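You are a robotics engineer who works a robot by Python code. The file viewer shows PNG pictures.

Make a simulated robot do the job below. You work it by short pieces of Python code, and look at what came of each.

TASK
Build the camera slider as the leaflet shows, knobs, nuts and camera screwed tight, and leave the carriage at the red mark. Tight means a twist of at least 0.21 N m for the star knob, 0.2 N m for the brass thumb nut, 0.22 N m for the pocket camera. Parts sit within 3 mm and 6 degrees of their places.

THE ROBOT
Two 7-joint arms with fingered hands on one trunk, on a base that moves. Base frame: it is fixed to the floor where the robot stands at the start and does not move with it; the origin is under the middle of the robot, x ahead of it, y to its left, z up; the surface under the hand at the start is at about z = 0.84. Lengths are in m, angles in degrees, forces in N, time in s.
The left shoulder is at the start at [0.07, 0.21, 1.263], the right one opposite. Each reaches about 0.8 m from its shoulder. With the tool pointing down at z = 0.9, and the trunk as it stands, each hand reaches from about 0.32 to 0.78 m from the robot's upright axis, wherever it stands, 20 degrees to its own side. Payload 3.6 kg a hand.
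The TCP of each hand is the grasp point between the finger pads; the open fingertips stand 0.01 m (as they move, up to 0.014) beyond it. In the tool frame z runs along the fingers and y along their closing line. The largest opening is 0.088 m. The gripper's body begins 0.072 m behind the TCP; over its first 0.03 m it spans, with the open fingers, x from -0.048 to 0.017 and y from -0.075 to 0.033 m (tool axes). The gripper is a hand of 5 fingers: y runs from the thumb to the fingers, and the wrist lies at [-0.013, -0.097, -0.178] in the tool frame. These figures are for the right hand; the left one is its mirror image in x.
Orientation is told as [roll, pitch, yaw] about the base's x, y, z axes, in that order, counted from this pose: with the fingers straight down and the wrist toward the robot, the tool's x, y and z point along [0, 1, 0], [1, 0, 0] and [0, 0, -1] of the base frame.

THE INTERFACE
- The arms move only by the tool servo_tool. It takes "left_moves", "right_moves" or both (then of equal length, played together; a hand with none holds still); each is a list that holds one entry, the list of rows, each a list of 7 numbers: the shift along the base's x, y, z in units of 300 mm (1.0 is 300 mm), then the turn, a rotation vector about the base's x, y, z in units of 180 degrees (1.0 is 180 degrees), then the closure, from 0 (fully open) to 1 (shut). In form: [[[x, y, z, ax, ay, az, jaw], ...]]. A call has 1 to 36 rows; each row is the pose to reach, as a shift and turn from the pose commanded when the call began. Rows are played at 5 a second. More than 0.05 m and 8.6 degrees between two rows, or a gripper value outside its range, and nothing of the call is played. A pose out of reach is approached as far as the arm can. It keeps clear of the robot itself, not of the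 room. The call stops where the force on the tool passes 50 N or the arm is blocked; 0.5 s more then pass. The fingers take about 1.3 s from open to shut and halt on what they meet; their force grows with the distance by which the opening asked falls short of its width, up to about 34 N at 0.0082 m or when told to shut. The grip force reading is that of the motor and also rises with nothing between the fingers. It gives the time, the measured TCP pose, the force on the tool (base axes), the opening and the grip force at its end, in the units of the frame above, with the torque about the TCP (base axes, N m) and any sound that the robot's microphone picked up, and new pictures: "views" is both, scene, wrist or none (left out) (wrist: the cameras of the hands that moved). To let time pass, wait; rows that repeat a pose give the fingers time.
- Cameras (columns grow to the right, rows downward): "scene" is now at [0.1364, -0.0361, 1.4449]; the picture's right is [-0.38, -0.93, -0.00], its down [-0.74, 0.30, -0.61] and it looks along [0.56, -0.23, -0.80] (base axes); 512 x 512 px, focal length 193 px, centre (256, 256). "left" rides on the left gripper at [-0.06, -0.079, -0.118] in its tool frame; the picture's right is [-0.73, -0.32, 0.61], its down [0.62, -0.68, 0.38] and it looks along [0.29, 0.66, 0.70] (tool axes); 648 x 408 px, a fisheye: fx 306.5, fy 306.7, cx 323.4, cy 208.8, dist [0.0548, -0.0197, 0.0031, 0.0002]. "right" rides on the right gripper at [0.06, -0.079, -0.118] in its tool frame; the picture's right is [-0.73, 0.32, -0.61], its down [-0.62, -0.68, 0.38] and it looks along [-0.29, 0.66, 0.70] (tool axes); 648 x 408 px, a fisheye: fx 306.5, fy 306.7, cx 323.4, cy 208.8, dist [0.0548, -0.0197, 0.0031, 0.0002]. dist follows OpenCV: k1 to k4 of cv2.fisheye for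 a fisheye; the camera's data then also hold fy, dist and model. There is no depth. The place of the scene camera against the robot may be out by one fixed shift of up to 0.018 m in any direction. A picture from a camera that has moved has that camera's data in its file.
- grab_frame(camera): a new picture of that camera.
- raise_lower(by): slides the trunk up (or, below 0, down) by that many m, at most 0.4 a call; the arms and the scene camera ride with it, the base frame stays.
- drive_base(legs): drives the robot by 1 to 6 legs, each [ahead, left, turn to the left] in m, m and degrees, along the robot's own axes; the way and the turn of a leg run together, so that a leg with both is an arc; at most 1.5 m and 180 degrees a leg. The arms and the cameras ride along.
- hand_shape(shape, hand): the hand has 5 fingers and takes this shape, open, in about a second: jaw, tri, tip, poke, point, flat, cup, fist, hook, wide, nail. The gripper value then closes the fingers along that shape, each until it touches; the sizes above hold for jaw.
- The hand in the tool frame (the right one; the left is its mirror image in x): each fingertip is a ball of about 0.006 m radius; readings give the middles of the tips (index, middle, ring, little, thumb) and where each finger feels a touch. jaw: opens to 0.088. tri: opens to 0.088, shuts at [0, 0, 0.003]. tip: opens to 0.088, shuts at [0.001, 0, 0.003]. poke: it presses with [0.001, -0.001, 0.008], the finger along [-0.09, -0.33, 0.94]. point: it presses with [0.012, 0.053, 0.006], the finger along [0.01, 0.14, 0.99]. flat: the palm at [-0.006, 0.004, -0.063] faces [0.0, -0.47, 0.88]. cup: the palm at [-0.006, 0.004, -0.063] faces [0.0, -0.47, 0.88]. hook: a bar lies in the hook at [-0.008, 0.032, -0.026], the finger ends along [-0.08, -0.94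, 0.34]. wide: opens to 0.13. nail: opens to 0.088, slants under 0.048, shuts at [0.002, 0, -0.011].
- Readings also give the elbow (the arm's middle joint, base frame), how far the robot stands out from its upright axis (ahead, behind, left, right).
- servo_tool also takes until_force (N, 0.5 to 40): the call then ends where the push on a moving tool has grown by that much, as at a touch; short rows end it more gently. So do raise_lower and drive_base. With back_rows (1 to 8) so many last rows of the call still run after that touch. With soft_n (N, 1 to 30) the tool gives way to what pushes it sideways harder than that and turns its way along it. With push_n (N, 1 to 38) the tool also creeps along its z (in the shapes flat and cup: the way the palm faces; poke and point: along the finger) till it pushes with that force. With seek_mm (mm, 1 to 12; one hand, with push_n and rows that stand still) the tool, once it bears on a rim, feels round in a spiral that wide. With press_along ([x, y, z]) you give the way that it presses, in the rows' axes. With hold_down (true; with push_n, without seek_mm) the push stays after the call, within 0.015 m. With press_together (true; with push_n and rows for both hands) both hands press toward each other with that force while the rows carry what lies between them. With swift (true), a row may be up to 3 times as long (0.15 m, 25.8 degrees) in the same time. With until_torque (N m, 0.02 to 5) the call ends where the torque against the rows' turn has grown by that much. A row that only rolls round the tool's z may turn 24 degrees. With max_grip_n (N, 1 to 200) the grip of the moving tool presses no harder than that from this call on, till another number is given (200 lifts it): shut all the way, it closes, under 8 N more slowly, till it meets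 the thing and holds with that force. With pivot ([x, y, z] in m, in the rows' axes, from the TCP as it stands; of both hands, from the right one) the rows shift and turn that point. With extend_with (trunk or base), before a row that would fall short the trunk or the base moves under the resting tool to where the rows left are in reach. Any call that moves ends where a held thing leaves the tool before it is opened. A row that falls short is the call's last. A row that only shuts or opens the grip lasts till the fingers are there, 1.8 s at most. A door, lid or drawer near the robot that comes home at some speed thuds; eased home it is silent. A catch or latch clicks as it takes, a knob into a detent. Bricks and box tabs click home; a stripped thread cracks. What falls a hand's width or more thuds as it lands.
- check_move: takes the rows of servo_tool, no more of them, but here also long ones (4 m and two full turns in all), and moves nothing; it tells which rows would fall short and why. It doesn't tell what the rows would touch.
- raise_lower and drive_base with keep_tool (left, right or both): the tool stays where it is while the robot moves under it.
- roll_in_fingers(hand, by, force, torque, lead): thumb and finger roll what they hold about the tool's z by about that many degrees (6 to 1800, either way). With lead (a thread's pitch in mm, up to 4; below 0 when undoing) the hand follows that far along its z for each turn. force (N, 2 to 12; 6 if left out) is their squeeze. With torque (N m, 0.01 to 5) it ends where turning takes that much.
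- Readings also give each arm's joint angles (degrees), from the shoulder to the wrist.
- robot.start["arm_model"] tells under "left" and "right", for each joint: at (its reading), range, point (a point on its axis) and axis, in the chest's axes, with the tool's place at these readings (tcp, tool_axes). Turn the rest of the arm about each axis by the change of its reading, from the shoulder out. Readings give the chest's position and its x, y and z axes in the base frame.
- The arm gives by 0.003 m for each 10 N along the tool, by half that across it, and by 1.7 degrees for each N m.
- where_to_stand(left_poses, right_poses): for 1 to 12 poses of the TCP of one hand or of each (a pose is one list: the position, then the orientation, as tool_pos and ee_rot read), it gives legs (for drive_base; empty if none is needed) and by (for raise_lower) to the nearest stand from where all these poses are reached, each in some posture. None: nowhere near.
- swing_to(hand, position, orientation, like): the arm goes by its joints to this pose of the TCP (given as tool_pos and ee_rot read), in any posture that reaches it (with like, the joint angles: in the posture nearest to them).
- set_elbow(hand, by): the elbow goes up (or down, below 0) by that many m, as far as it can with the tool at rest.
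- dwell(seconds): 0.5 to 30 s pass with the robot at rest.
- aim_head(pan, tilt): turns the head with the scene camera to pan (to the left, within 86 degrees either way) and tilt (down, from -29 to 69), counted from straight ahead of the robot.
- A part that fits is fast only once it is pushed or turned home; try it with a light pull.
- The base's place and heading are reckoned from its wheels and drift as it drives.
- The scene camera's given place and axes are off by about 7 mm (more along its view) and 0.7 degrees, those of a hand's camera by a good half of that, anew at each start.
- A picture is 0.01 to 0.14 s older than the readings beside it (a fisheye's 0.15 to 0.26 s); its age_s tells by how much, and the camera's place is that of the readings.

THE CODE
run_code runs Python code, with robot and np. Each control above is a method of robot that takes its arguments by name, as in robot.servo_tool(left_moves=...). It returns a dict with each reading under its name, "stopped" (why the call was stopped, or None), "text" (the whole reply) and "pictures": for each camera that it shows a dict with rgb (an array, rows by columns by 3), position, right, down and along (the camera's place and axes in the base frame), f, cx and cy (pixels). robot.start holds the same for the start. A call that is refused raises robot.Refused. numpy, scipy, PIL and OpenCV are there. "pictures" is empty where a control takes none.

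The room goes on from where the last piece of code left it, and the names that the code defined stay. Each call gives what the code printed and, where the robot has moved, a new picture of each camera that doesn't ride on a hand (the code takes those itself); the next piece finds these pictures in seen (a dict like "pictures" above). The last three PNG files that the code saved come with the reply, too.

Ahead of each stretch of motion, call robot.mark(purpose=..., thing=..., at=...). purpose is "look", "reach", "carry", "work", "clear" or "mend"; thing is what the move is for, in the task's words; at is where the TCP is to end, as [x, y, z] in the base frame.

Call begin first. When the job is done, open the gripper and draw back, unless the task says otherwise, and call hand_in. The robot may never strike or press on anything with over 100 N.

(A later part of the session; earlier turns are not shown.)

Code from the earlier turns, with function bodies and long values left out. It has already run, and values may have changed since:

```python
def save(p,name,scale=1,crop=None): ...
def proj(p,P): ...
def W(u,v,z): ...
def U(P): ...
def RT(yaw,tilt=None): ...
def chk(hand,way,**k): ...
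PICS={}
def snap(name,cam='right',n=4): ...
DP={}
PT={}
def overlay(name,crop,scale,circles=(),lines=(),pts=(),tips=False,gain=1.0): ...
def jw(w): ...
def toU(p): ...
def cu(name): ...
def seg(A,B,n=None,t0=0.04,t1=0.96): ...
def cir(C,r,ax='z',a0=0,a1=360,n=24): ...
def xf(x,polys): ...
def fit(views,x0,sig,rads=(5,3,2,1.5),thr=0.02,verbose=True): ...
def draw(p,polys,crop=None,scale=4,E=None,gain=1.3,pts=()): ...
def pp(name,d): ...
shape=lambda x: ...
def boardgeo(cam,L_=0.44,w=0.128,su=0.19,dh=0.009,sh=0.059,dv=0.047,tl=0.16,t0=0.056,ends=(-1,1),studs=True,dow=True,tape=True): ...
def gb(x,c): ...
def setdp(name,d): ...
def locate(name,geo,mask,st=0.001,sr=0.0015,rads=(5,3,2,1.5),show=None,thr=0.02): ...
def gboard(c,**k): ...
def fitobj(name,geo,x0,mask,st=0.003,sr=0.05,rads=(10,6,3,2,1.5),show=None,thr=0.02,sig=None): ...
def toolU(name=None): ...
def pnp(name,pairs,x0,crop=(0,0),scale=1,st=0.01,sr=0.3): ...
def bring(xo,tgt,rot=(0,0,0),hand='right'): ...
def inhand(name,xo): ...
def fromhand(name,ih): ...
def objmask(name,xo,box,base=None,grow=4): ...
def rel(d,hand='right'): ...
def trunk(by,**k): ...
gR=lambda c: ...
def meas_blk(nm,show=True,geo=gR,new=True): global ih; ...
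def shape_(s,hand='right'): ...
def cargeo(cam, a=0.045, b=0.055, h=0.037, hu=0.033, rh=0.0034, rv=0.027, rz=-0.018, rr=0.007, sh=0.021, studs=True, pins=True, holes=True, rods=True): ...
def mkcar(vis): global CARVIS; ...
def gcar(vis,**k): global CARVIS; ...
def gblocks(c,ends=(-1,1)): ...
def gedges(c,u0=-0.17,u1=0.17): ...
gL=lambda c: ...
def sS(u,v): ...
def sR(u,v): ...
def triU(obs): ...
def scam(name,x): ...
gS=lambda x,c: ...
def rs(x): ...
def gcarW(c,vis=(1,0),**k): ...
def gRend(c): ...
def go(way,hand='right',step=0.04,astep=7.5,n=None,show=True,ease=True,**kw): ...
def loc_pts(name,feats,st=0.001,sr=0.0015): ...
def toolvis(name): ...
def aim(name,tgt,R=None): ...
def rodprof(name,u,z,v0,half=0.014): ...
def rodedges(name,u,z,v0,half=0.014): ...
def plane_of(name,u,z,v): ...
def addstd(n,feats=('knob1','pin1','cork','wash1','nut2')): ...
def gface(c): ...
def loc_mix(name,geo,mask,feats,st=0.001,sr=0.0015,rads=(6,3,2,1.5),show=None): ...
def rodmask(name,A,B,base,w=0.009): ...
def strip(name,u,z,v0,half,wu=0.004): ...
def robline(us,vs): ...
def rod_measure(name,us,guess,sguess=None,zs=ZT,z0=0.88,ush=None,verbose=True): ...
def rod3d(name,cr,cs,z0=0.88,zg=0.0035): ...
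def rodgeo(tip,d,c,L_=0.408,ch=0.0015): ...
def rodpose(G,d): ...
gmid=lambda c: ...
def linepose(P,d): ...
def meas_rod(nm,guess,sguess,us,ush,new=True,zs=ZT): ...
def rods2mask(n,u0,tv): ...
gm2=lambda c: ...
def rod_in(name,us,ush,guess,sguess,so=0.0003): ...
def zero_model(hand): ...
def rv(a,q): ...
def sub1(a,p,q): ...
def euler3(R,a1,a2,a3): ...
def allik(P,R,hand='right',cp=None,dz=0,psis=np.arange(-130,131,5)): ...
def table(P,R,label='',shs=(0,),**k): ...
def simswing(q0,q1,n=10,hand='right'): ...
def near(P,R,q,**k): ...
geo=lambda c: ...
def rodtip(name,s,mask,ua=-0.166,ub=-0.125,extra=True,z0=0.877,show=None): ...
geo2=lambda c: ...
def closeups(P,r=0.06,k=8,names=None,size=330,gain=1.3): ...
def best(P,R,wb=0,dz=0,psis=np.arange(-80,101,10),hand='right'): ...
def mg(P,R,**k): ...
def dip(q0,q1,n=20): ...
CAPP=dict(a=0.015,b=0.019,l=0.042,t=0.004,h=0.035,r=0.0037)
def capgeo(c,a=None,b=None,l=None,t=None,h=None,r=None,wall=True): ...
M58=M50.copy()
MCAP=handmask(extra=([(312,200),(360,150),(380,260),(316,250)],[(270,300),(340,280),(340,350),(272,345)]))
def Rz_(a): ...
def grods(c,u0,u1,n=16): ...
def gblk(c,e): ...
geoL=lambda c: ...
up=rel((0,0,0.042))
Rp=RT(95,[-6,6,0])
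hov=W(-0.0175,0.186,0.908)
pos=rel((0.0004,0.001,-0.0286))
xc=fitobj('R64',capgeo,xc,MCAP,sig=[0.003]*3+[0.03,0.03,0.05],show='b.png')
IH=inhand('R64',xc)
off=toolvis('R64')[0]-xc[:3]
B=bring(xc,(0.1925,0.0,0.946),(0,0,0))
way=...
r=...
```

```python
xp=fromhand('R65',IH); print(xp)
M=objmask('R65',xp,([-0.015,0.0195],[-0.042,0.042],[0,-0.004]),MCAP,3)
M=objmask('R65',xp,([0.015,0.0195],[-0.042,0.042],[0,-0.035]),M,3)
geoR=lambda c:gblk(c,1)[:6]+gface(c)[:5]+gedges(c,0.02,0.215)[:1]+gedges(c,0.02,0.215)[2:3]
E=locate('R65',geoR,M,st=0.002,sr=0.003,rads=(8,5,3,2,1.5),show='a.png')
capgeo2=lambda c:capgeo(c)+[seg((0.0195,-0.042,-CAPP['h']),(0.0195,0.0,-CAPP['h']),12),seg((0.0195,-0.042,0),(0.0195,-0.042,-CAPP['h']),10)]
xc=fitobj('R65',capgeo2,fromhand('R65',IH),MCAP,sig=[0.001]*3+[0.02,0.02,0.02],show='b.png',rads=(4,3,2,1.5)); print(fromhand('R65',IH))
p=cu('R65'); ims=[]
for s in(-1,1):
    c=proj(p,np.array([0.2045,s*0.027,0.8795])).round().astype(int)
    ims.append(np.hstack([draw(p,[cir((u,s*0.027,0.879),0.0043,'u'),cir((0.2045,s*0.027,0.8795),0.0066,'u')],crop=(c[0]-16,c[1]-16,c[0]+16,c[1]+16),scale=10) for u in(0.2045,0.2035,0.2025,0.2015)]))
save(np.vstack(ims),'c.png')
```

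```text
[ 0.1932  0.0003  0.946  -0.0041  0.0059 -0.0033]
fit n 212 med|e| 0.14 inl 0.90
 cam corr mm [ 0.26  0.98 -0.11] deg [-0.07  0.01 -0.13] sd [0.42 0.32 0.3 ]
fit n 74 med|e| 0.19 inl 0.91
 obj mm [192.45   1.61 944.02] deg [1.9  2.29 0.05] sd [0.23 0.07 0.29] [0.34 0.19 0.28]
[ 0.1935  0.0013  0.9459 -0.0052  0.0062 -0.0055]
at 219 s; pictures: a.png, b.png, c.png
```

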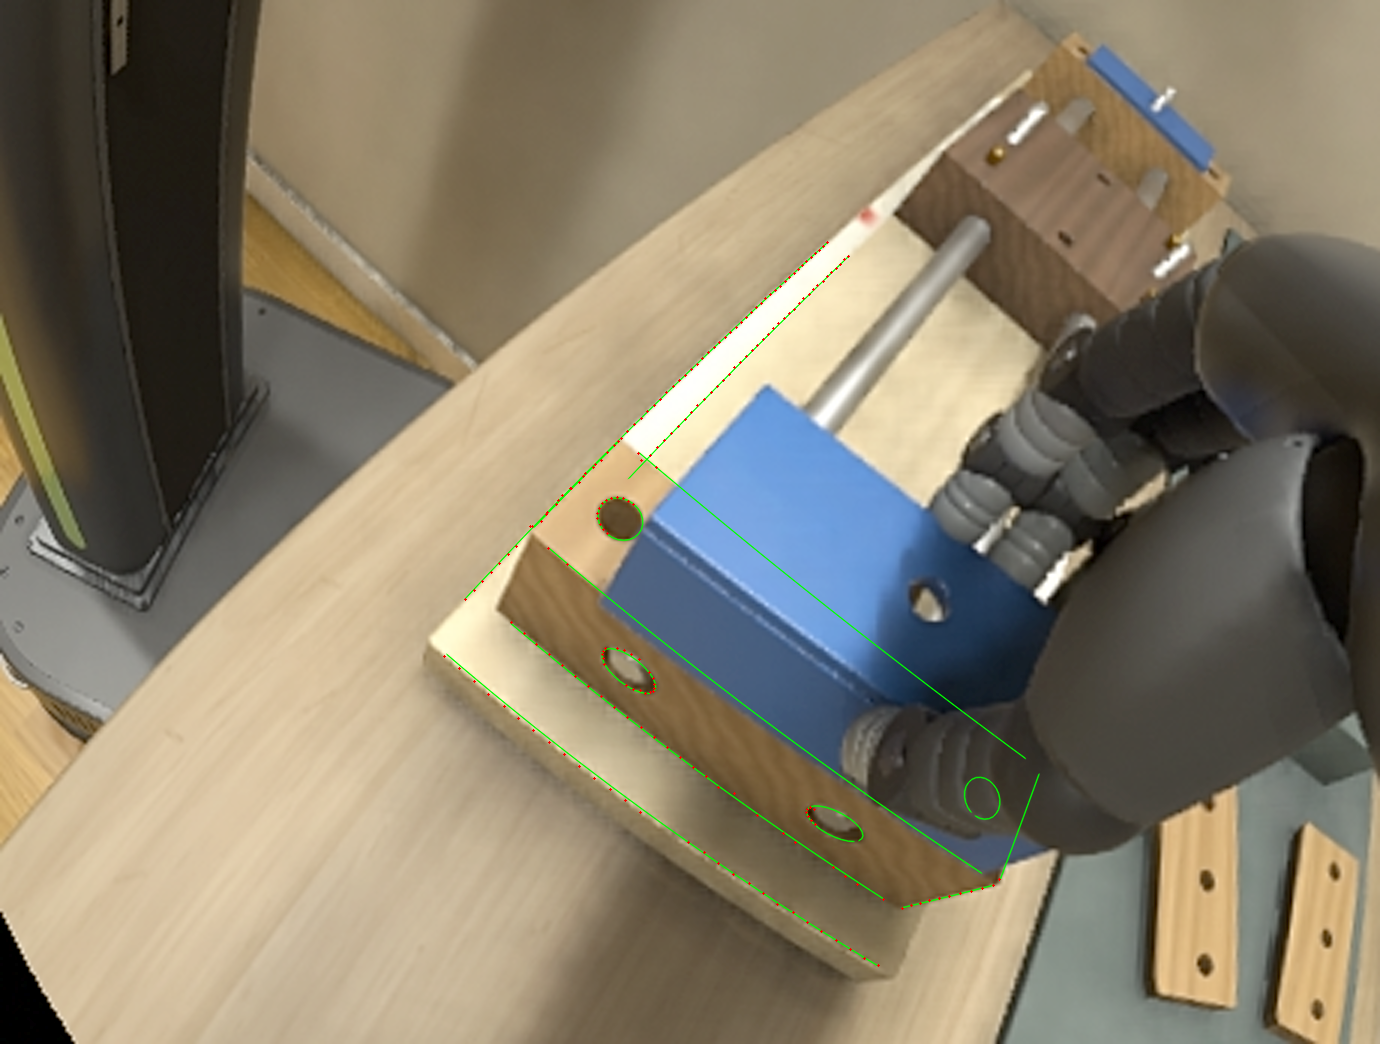

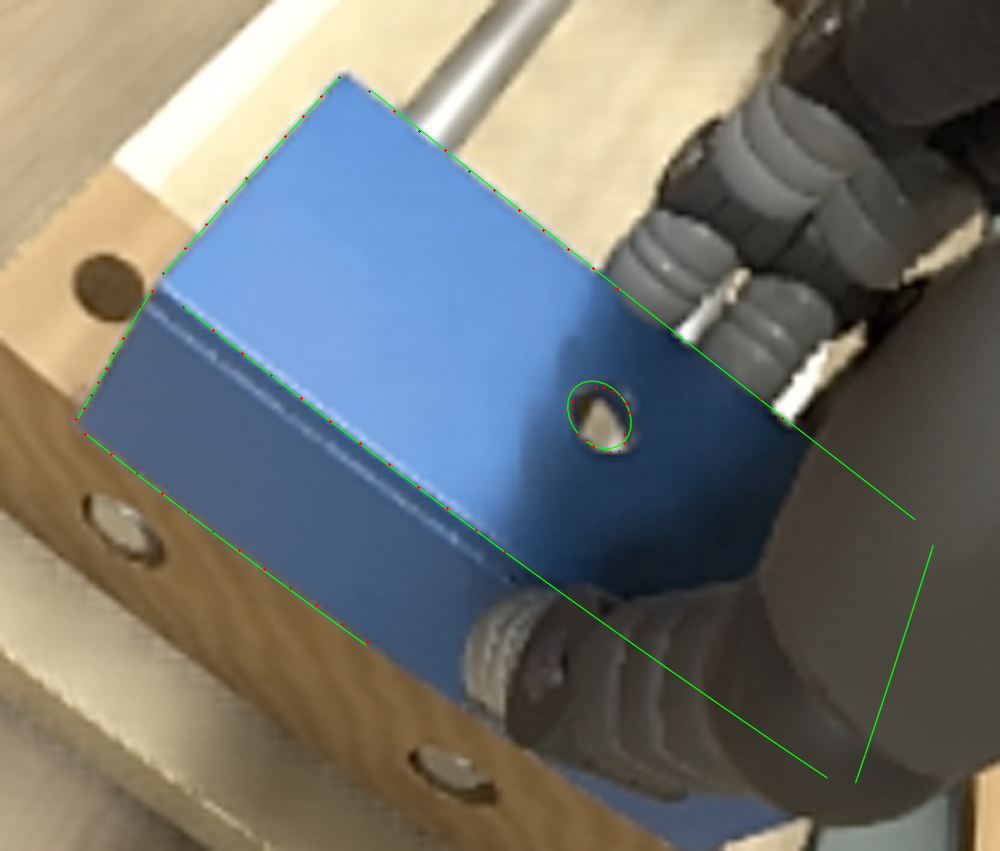

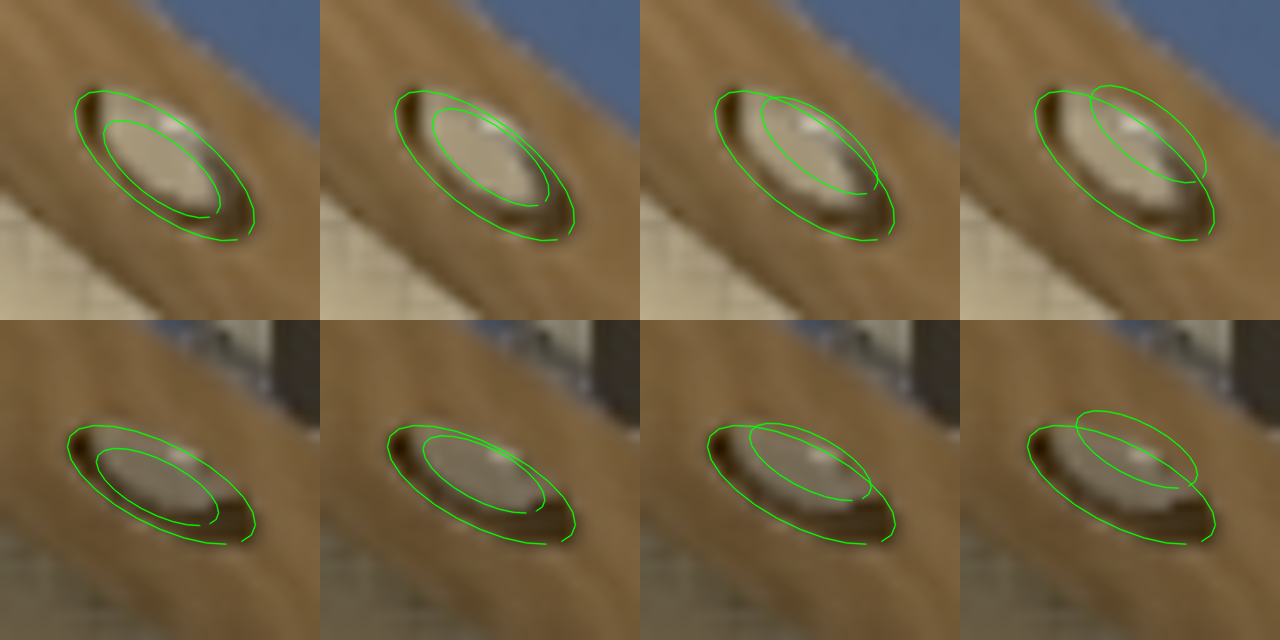

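```python
for h in (0.033,0.035,0.036,0.037,0.038):
    CAPP['h']=h; print(h); fitobj('R63',capgeo2,np.array([-0.019,0.17914,0.8801,0,0,0.017]),M58,sig=[0.001]*3+[0.02,0.02,0.02],rads=(4,3,2,1.5))
x_top=fitobj('R65',capgeo,fromhand('R65',IH),MCAP,sig=[0.001]*3+[0.02,0.02,0.02],rads=(4,3,2,1.5),show='a.png')
for h in (0.036,0.037):
    CAPP['h']=h; xc=fitobj('R65',capgeo2,x_top,MCAP,sig=[0.001]*3+[0.02,0.02,0.02],rads=(3,2,1.5),show='b.png')
```

```text
0.033
fit n 88 med|e| 0.09 inl 0.99
 obj mm [-19.52 179.2  879.32] deg [-0.06  1.21  0.94] sd [0.18 0.06 0.26] [0.39 0.2  0.28]
0.035
fit n 88 med|e| 0.15 inl 0.99
 obj mm [-20.04 179.23 878.55] deg [-0.08  2.24  0.75] sd [0.2  0.07 0.29] [0.38 0.21 0.29]
0.036
fit n 88 med|e| 0.18 inl 0.99
 obj mm [-20.18 179.25 878.32] deg [-0.13  2.71  0.62] sd [0.21 0.07 0.31] [0.38 0.22 0.29]
0.037
fit n 88 med|e| 0.21 inl 0.93
 obj mm [-20.25 179.28 878.21] deg [-0.17  3.19  0.45] sd [0.23 0.07 0.32] [0.37 0.24 0.3 ]
0.038
fit n 75 med|e| 0.09 inl 0.99
 obj mm [-19.38 179.21 879.53] deg [-0.05  0.97  0.97] sd [0.24 0.06 0.36] [0.38 0.39 0.3 ]
fit n 57 med|e| 0.11 inl 0.89
 obj mm [193.92   1.71 945.76] deg [1.4  0.43 0.34] sd [0.25 0.07 0.32] [0.51 0.35 0.37]
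fit n 70 med|e| 0.15 inl 0.93
 obj mm [193.95   1.74 945.9 ] deg [2.08 0.52 0.06] sd [0.21 0.06 0.28] [0.37 0.26 0.3 ]
fit n 72 med|e| 0.17 inl 0.92
 obj mm [194.15   1.74 946.15] deg [2.09 0.23 0.09] sd [0.21 0.06 0.27] [0.37 0.25 0.3 ]
at 219 s; pictures: a.png, b.png
```

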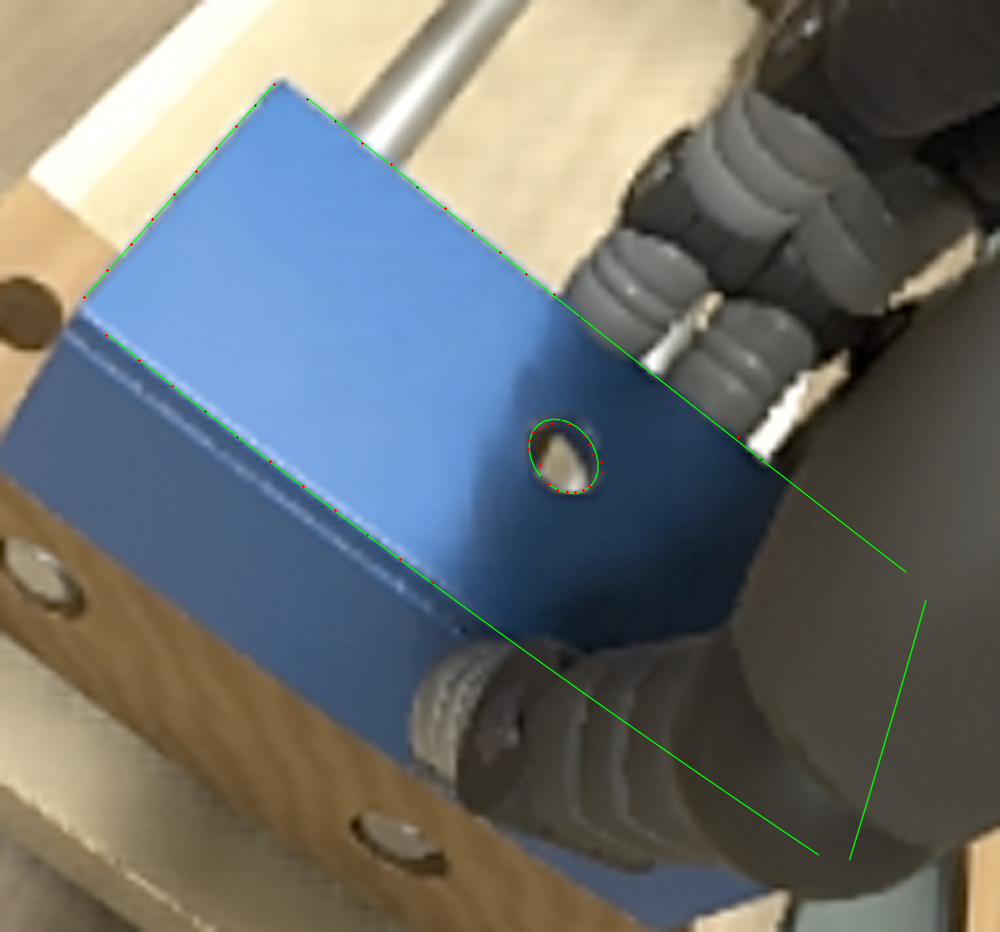

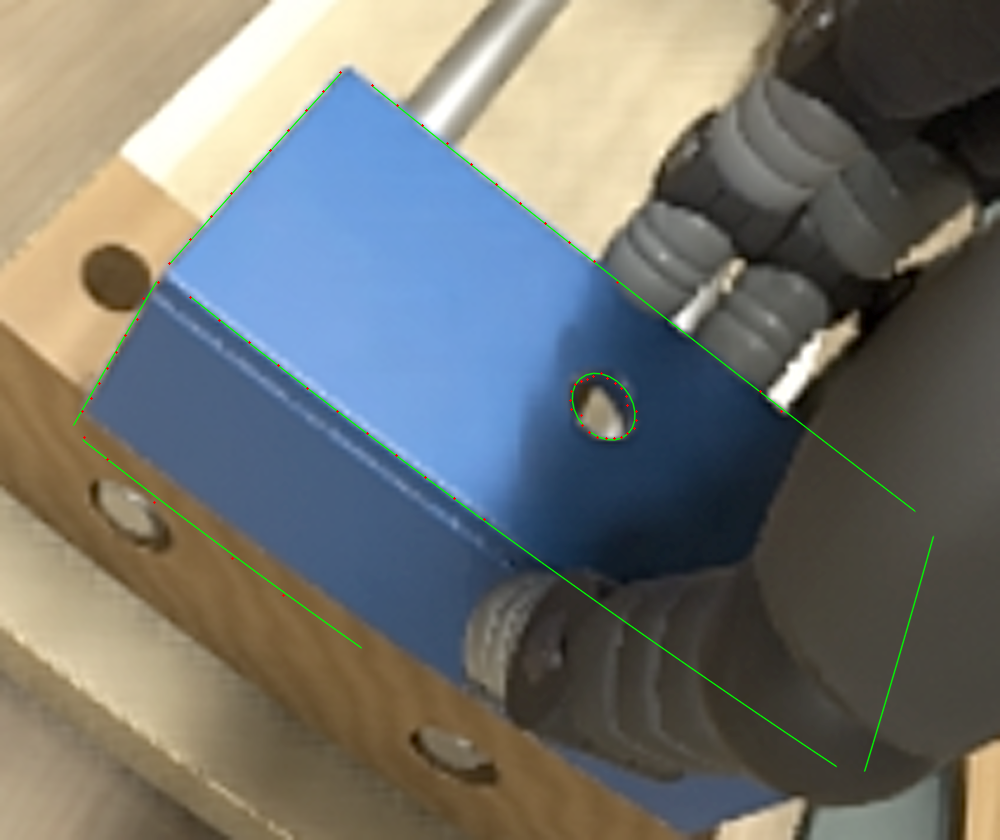

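```python
CAPP['h']=0.031; xm=x_top.copy(); xm[3:6]*=0.7
A=bring(xm,(0.192,0.0,0.931)); B=bring(xm,(0.1898,0.0,0.924)); C=bring(xm,(0.1898,0.0,0.9025))
r=go([(A[0],A[1],None,0.008),(B[0],B[1],None,0.004)])
snap('R66')
r=go([(C[0],C[1],None,0.003)],until_force=3)
robot.dwell(seconds=0.5); snap('R67')
save(np.hstack([draw(cu(n),[np.zeros((2,3))],crop=(150,150,390,390),scale=3.3) for n in('R66','R67')]),'a.png')
```

```text
t 221.0 stopped: None
  right uvz [0.1907 0.0046 0.9231] rot [ 5.6 -5.1 95.5] F(uvz) [ 0.9  0.5 -0.5] T [ 0.03  0.   -0.02] w 0.0293 gf 6.9 q [46.9, 81.8, -99.3, 114.2, 122.1, -24.9, -83.0]
   right_touch : [[0.0044, 0.0163, 0.0034], [-0.0097, 0.0147, 0.0028], [-0.0234, 0.014, 0.0005], None, [0.0006, -0.0191, 0.0031]]
   right joints allow a turn about the tool's z of : [10.0, -200.0]
  err mm [ 1.1  0.3 -1.2] deg [0.16 0.12 0.15] chest z 1.352 elbow [ 0.4756 -0.0578  1.3001]
t 222.1 stopped: stopped in row 3 (right hand): the force on the tool changed by as much as was asked; the commanded pose now lies on the row's line, as far along as the tool got
  right uvz [0.1892 0.0041 0.9213] rot [ 5.6 -5.  95.5] F(uvz) [ 1.  -0.8  0.4] T [ 0.02 -0.02  0.02] w 0.0296 gf 6.9 q [46.5, 81.4, -99.2, 113.8, 122.2, -24.7, -83.2]
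   right_touch : [[0.0051, 0.0166, 0.0027], [-0.009, 0.0143, 0.0022], [-0.023, 0.0146, 0.0003], None, [-0.0002, -0.019, 0.0033]]
   right joints allow a turn about the tool's z of : [10.0, -200.0]
   stopped in row 3 (right hand) : the force on the tool changed by as much as was asked; the commanded pose now lies on the row's line, as far along as the tool got
  (CMD reset to measured)
  err mm [-0.4 -0.2 18.5] deg [0.17 0.02 0.15] chest z 1.3519 elbow [ 0.4745 -0.0602  1.2981]
at 223 s; pictures: scene, a.png
```

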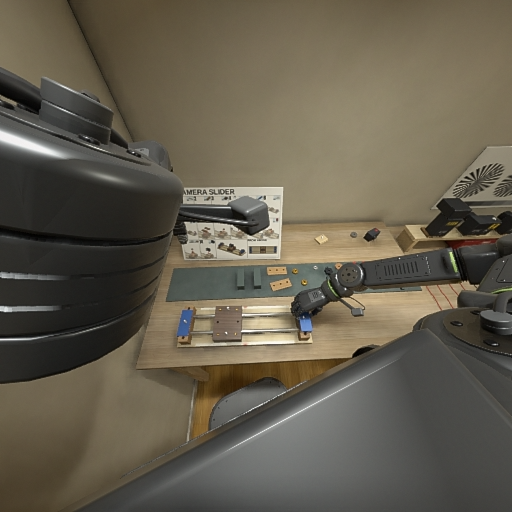

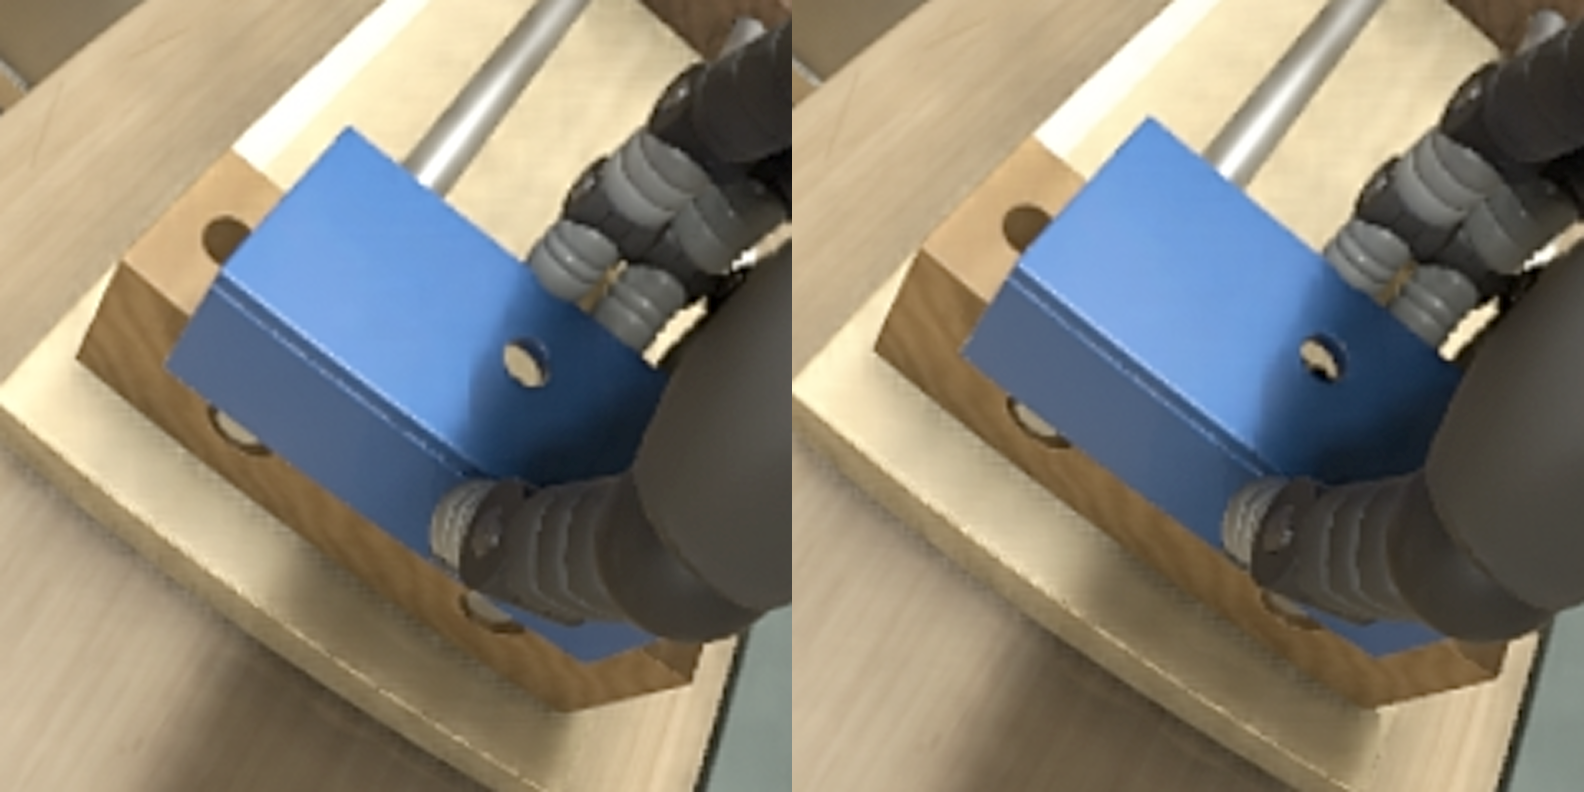

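```python
IH=inhand('R65',x_top); ims=[]
for nm in('R66','R67'):
    DP.pop(nm,None); xp=fromhand(nm,IH)
    M=objmask(nm,xp,([-0.015,0.0195],[-0.042,0.042],[0,-0.004]),MCAP,4)
    M=objmask(nm,xp,([0.015,0.0195],[-0.042,0.042],[0,-0.031]),M,4)
    E=locate(nm,geoR,M,st=0.0015,sr=0.002,rads=(6,3,2,1.5),show='a.png')
    xc=fitobj(nm,capgeo2,fromhand(nm,IH),MCAP,sig=[0.001]*3+[0.03,0.03,0.03],rads=(6,4,3,2,1.5),show='b.png'); print(fromhand(nm,IH))
    p=cu(nm); c=proj(p,xc[:3]).round().astype(int)
    ims.append(draw(p,[cir((0.1897,-0.0003,0.9176),0.0022),cir((0.1897,-0.0003,0.9168),0.003)]+xf(xc,[cir((0,0,0),0.0037),cir((0,0,-0.004),0.0037)]),crop=(c[0]-14,c[1]-14,c[0]+14,c[1]+14),scale=20))
save(np.hstack(ims),'c.png')
```

```text
fit n 185 med|e| 0.17 inl 0.91
 cam corr mm [-0.48 -1.49 -0.27] deg [ 0.03 -0.03 -0.2 ] sd [0.28 0.27 0.25]
fit n 80 med|e| 0.18 inl 0.95
 obj mm [190.07  -1.88 924.04] deg [ 1.21 -0.54  0.49] sd [0.17 0.06 0.24] [0.39 0.19 0.29]
[ 0.1898 -0.0019  0.9235  0.0146 -0.0014  0.0064]
fit n 173 med|e| 0.15 inl 0.91
 cam corr mm [ 0.95 -1.4  -0.36] deg [ 0.02 -0.02 -0.12] sd [0.28 0.26 0.25]
fit n 75 med|e| 0.13 inl 0.96
 obj mm [190.21  -1.98 921.64] deg [-0.12  1.31  0.33] sd [0.17 0.06 0.22] [0.39 0.19 0.29]
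[ 0.1901 -0.002   0.92    0.015  -0.0037  0.0058]
at 223 s; pictures: a.png, b.png, c.png
```

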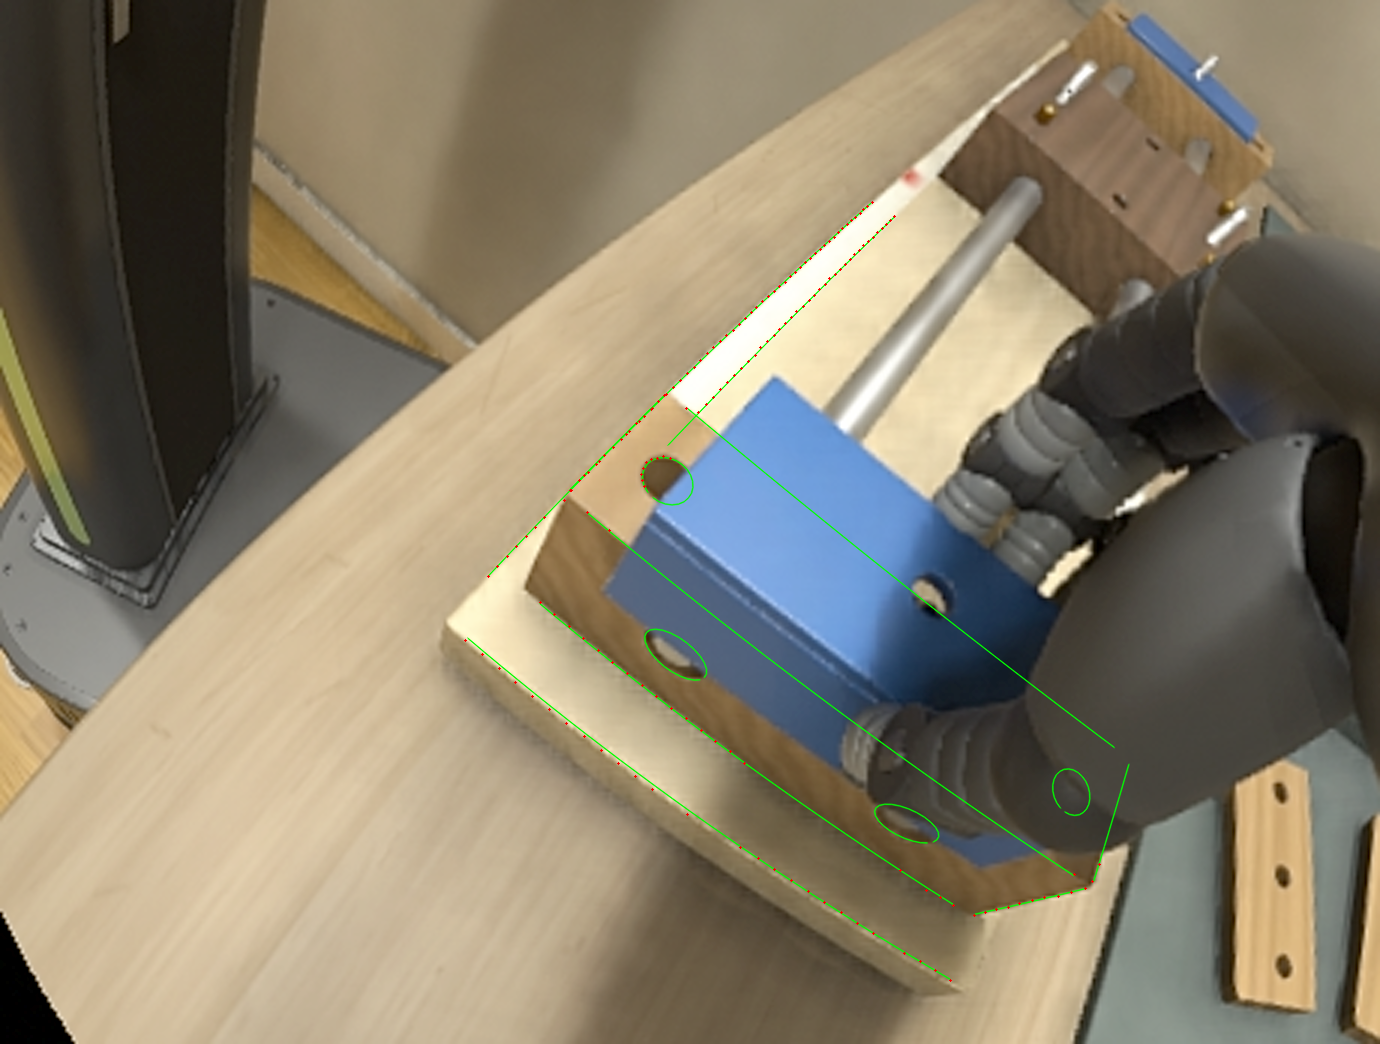

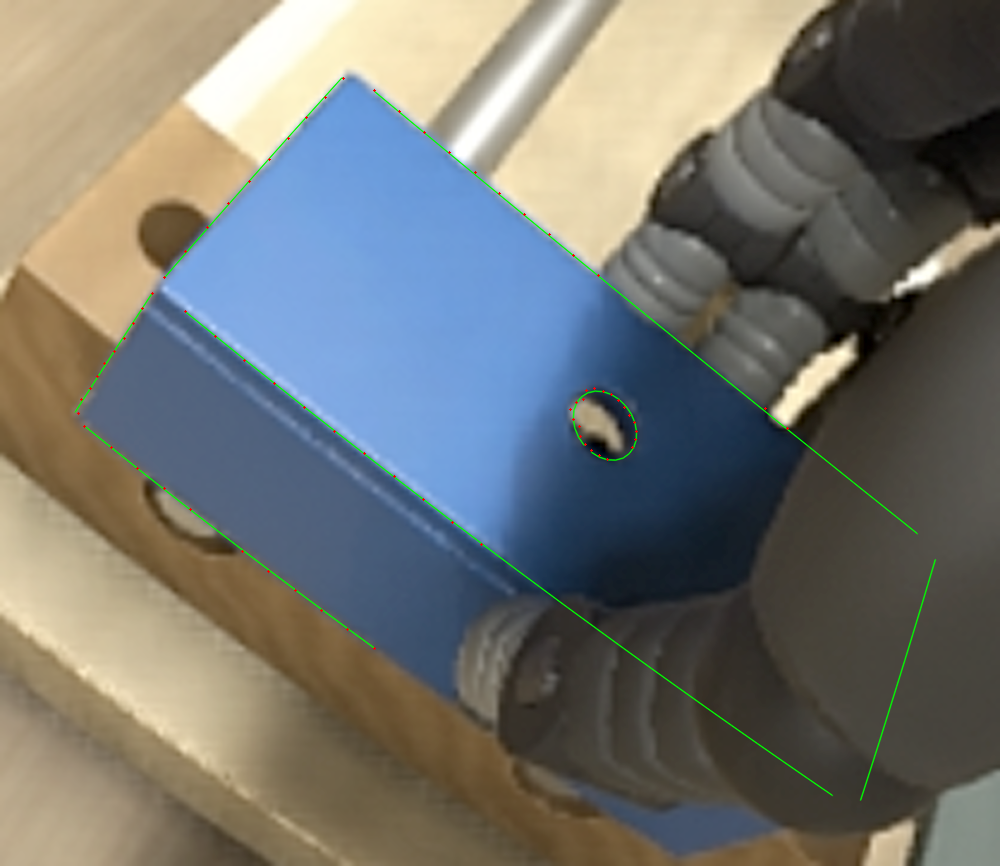

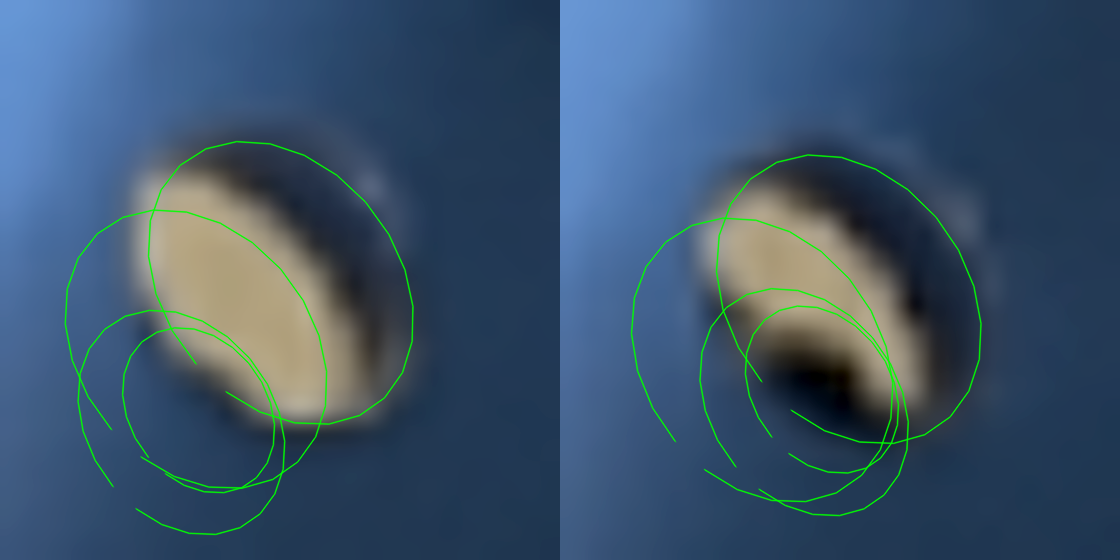

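```python
r=go([(rel((0.0003,0.0019,0.0005)),None,None,0.001),(rel((0.0003,0.0019,-0.0195)),None,None,0.003)],until_force=3)
robot.dwell(seconds=0.5); snap('R68')
save(draw(cu('R68'),[np.zeros((2,3))],crop=(150,150,390,390),scale=4),'a.png')
```

```text
t 224.8 stopped: None
  right uvz [0.1896 0.006  0.9024] rot [ 5.7 -5.1 95.4] F(uvz) [-0.1 -0.   2.2] T [ 0.01  0.   -0.02] w 0.0295 gf 7.1 q [44.0, 78.9, -98.4, 110.3, 125.4, -23.9, -87.4]
   right_touch : [[0.005, 0.0164, 0.0031], [-0.0091, 0.0147, 0.0035], [-0.023, 0.0137, 0.0003], None, [-0.0002, -0.0191, 0.0032]]
   right joints allow a turn about the tool's z of : [20.0, -200.0]
  err mm [ 0.2 -0.   0.6] deg [-0.11  0.09 -0.09] chest z 1.352 elbow [ 0.4695 -0.0528  1.288 ]
at 225 s; pictures: scene, a.png
```

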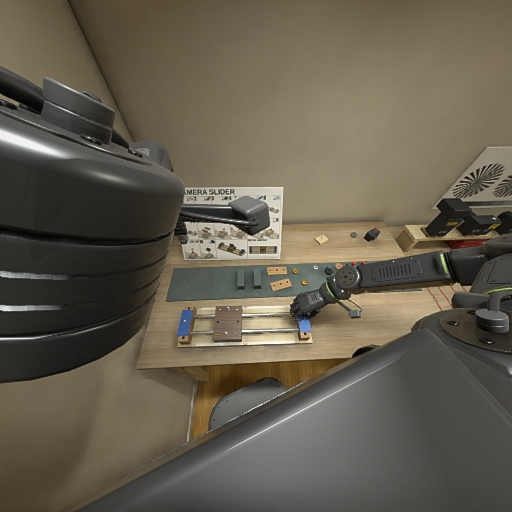

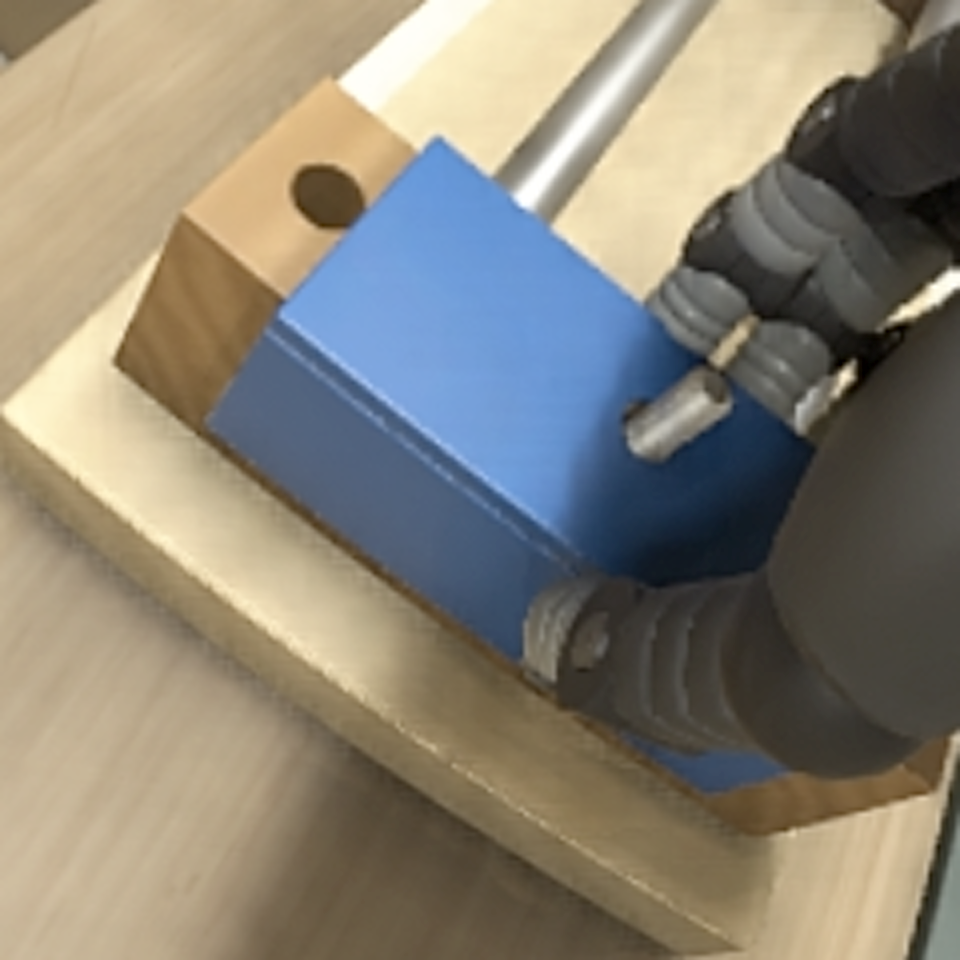

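```python
save(np.vstack([closeups(np.array([0.32,0.22,0.852]),0.045,4),closeups(np.array([0.638,0.218,0.846]),0.03,4),closeups(np.array([0.539,0.2225,0.855]),0.035,4)]),'a.png')
save(np.vstack([closeups(np.array([0.295,0.231,0.852]),0.02,8),closeups(np.array([0.344,0.21,0.855]),0.03,8)]),'b.png')
```

```text
at 225 s; pictures: a.png, b.png
```

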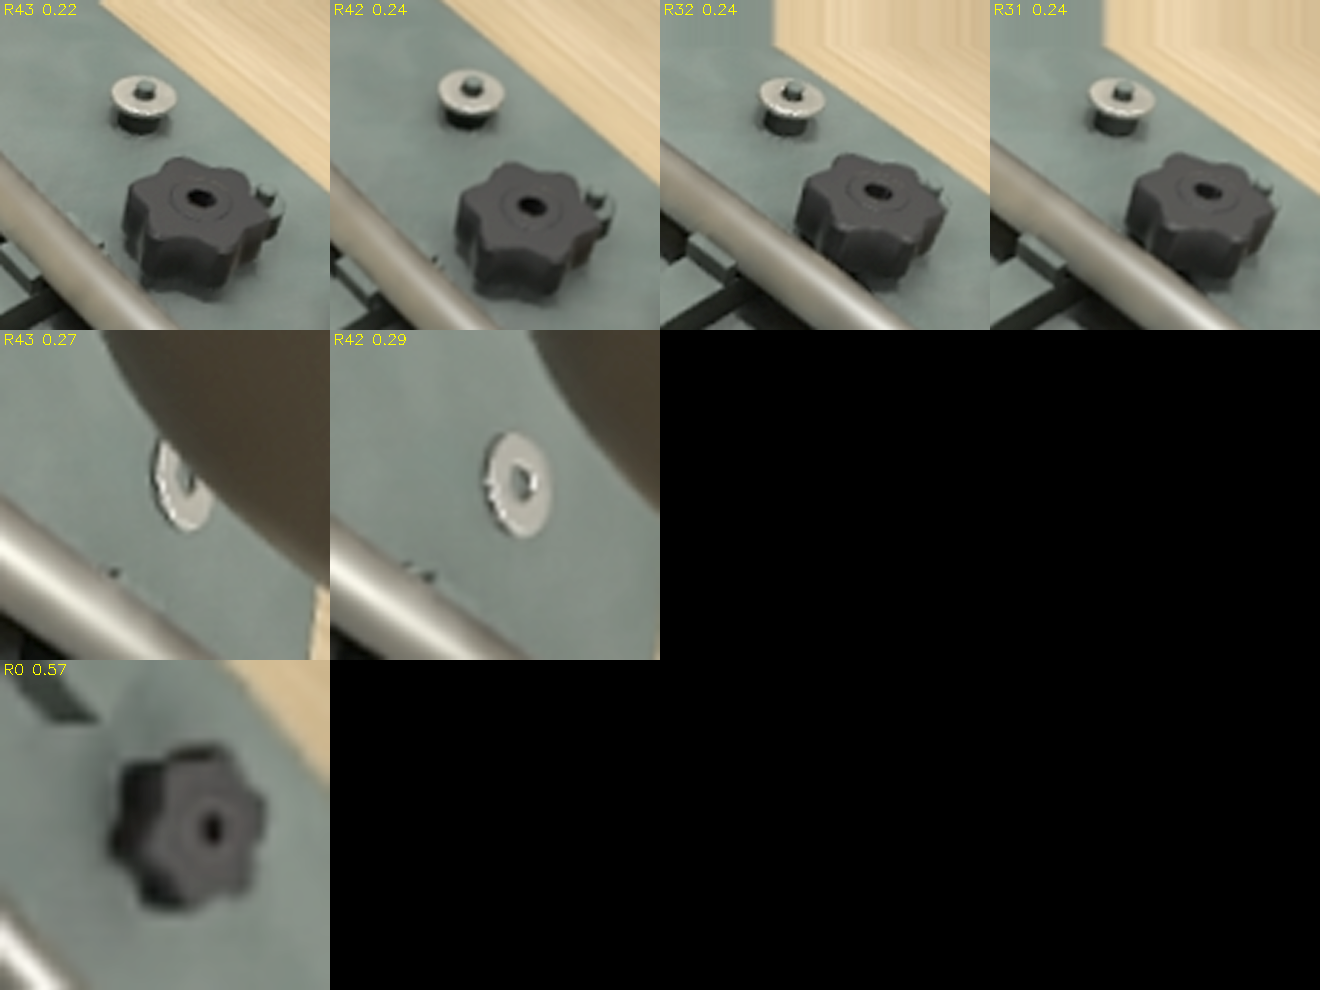

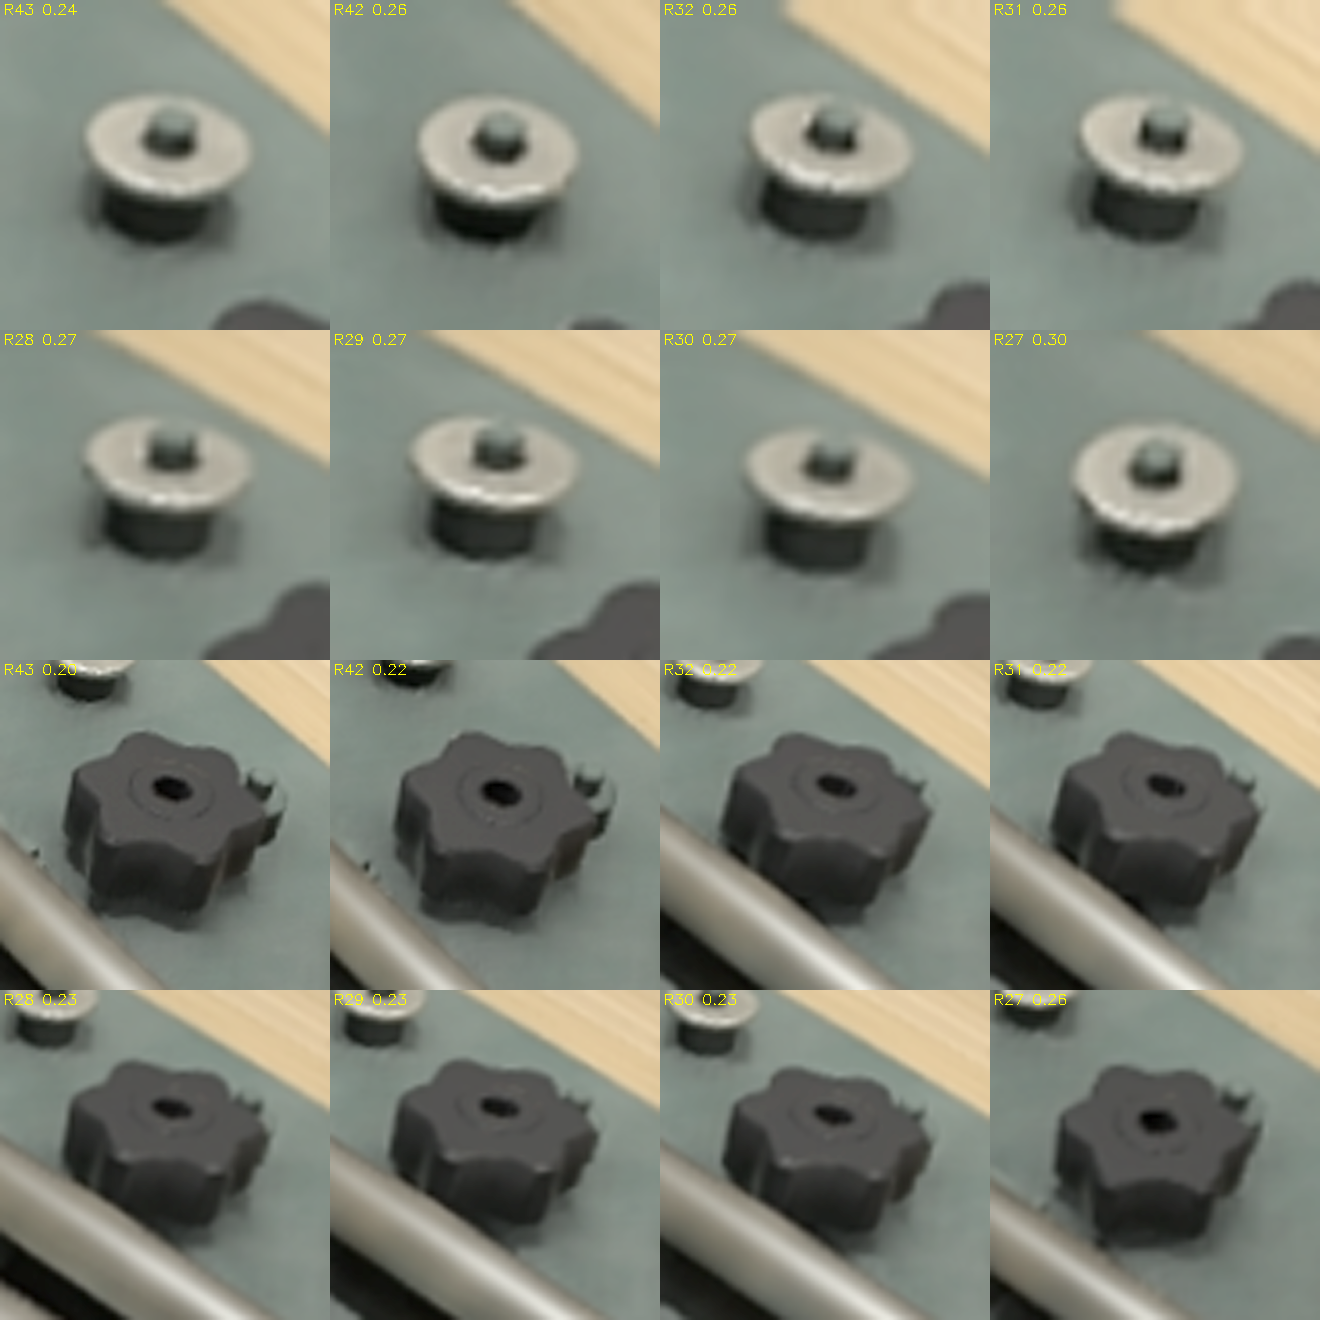

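```python
print(U(PT['wash1']),U(PT['knob1']))
for yw in (20,40,60,80):
    print(yw,'wash1',mg(W(0.295,0.231,0.857),RT(yw)),mg(W(0.295,0.231,0.93),RT(yw)),'left',mg(W(-0.19,0,0.91),RT(yw)),mg(W(-0.19,0,0.95),RT(yw)),'right',mg(W(0.19,0,0.91),RT(yw)),mg(W(0.19,0,0.95),RT(yw)))
for yw in (-40,-20,0,20,40):
    print(yw,'wash2',[mg(W(0.638,0.218,0.846),RT(yw),dz=dz) for dz in(0,-0.05,-0.1)],'knob2',[mg(W(0.539,0.2225,0.856),RT(yw),dz=dz) for dz in(0,-0.05,-0.1)])
```

```text
[0.295  0.2311 0.8545] [0.3438 0.2093 0.8632]
20 wash1 (62, 0) (49, 0) left (11, 80) (11, 80) right (11, -80) (3, -80)
40 wash1 (59, 0) (56, 0) left (17, 60) (17, 70) right (13, -80) (6, -80)
60 wash1 (44, -10) (45, 0) left (28, 40) (28, 50) right (17, -60) (10, -60)
80 wash1 (29, 0) (29, 0) left (38, 30) (37, 30) right (22, -40) (15, -40)
-40 wash2 [(-99, 0), (40, -70), (53, 0)] knob2 [(55, 10), (50, 10), (45, 10)]
-20 wash2 [(-99, 0), (28, -80), (45, -30)] knob2 [(54, -30), (64, 10), (36, -30)]
0 wash2 [(-99, 0), (-99, 0), (26, -80)] knob2 [(44, -60), (51, -10), (39, -40)]
20 wash2 [(-99, 0), (-99, 0), (-99, 0)] knob2 [(19, -80), (39, -30), (41, -20)]
40 wash2 [(-99, 0), (-99, 0), (-99, 0)] knob2 [(-99, 0), (-99, 0), (25, -10)]
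at 225 s; pictures: none, as the robot has not moved
```

```python
up=rel((0,0,0.04))
robot.mark(purpose='clear',thing='blue cap for the right end',at=[float(x) for x in up])
r=go([(None,None,jw(0.047))],show=False)
Rw=RT(55); hov=W(0.295,0.231,0.915)
robot.mark(purpose='reach',thing='washer on the peg',at=[float(x) for x in W(0.295,0.231,0.857)])
r=go([(rel((0,0,0.015)),None,None,0.015),(up,None,None,0.03),(W(0.28,0.19,0.94),RT(60),None),(hov,Rw,None)])
snap('R69')
shape_('tip')
r=go([(W(0.295,0.231,0.882),None,jw(0.032),0.012)])
robot.dwell(seconds=0.5)
snap('R70'); print(r['right_fingertips']); save(overlay('R70',(100,100,500,408),3,tips=True,gain=1.3),'a.png'); save(PICS['R69'],'b.png',2)
```

```text
t 229.5 stopped: None
  right uvz [0.296  0.23   0.9147] rot [ 0.4  0.1 54.9] F(uvz) [-0.6  0.3 -0.5] T [-0.01  0.02 -0.01] w 0.0478 gf 0.1 q [50.5, 74.2, -90.7, 78.0, 134.0, -23.8, -68.4]
   right joints allow a turn about the tool's z of : [10.0, -70.0]
  err mm [ 1.  -1.  -0.3] deg [-0.38  0.15 -0.14] chest z 1.3547 elbow [ 0.4522 -0.0274  1.2839]
t 230.4 stopped: None
  right uvz [0.296  0.2301 0.9145] rot [ 0.3  0.2 55. ] F(uvz) [ 0.  -0.4 -0.2] T [-0.01  0.02 -0.01] w 0.079 gf 0.0 q [50.6, 74.2, -90.8, 78.1, 133.7, -23.8, -68.3]
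[[0.0002, 0.0459, 0.0024], [-0.008, -0.0028, -0.0383], [-0.0205, -0.006, -0.0415], [-0.0312, -0.008, -0.0477], [0.0001, -0.0495, 0.0019]]
t 232.3 stopped: None
  right uvz [0.2973 0.2298 0.8823] rot [ 0.3  0.2 55. ] F(uvz) [0.3 0.  0.1] T [-0.01 -0.   -0.03] w 0.034 gf 0.1 q [44.2, 69.7, -86.6, 71.8, 139.1, -23.5, -75.8]
   right joints allow a turn about the tool's z of : [10.0, -60.0]
  err mm [ 2.3 -1.2  0.3] deg [-0.36  0.01 -0.04] chest z 1.3547 elbow [ 0.4386 -0.0265  1.2579]
[[-0.0006, 0.0204, 0.0034], [-0.0072, -0.0026, -0.0403], [-0.0212, -0.0062, -0.0469], [-0.0304, -0.0067, -0.052], [-0.0004, -0.0229, 0.0021]]
at 233 s; pictures: scene, a.png, b.png
```

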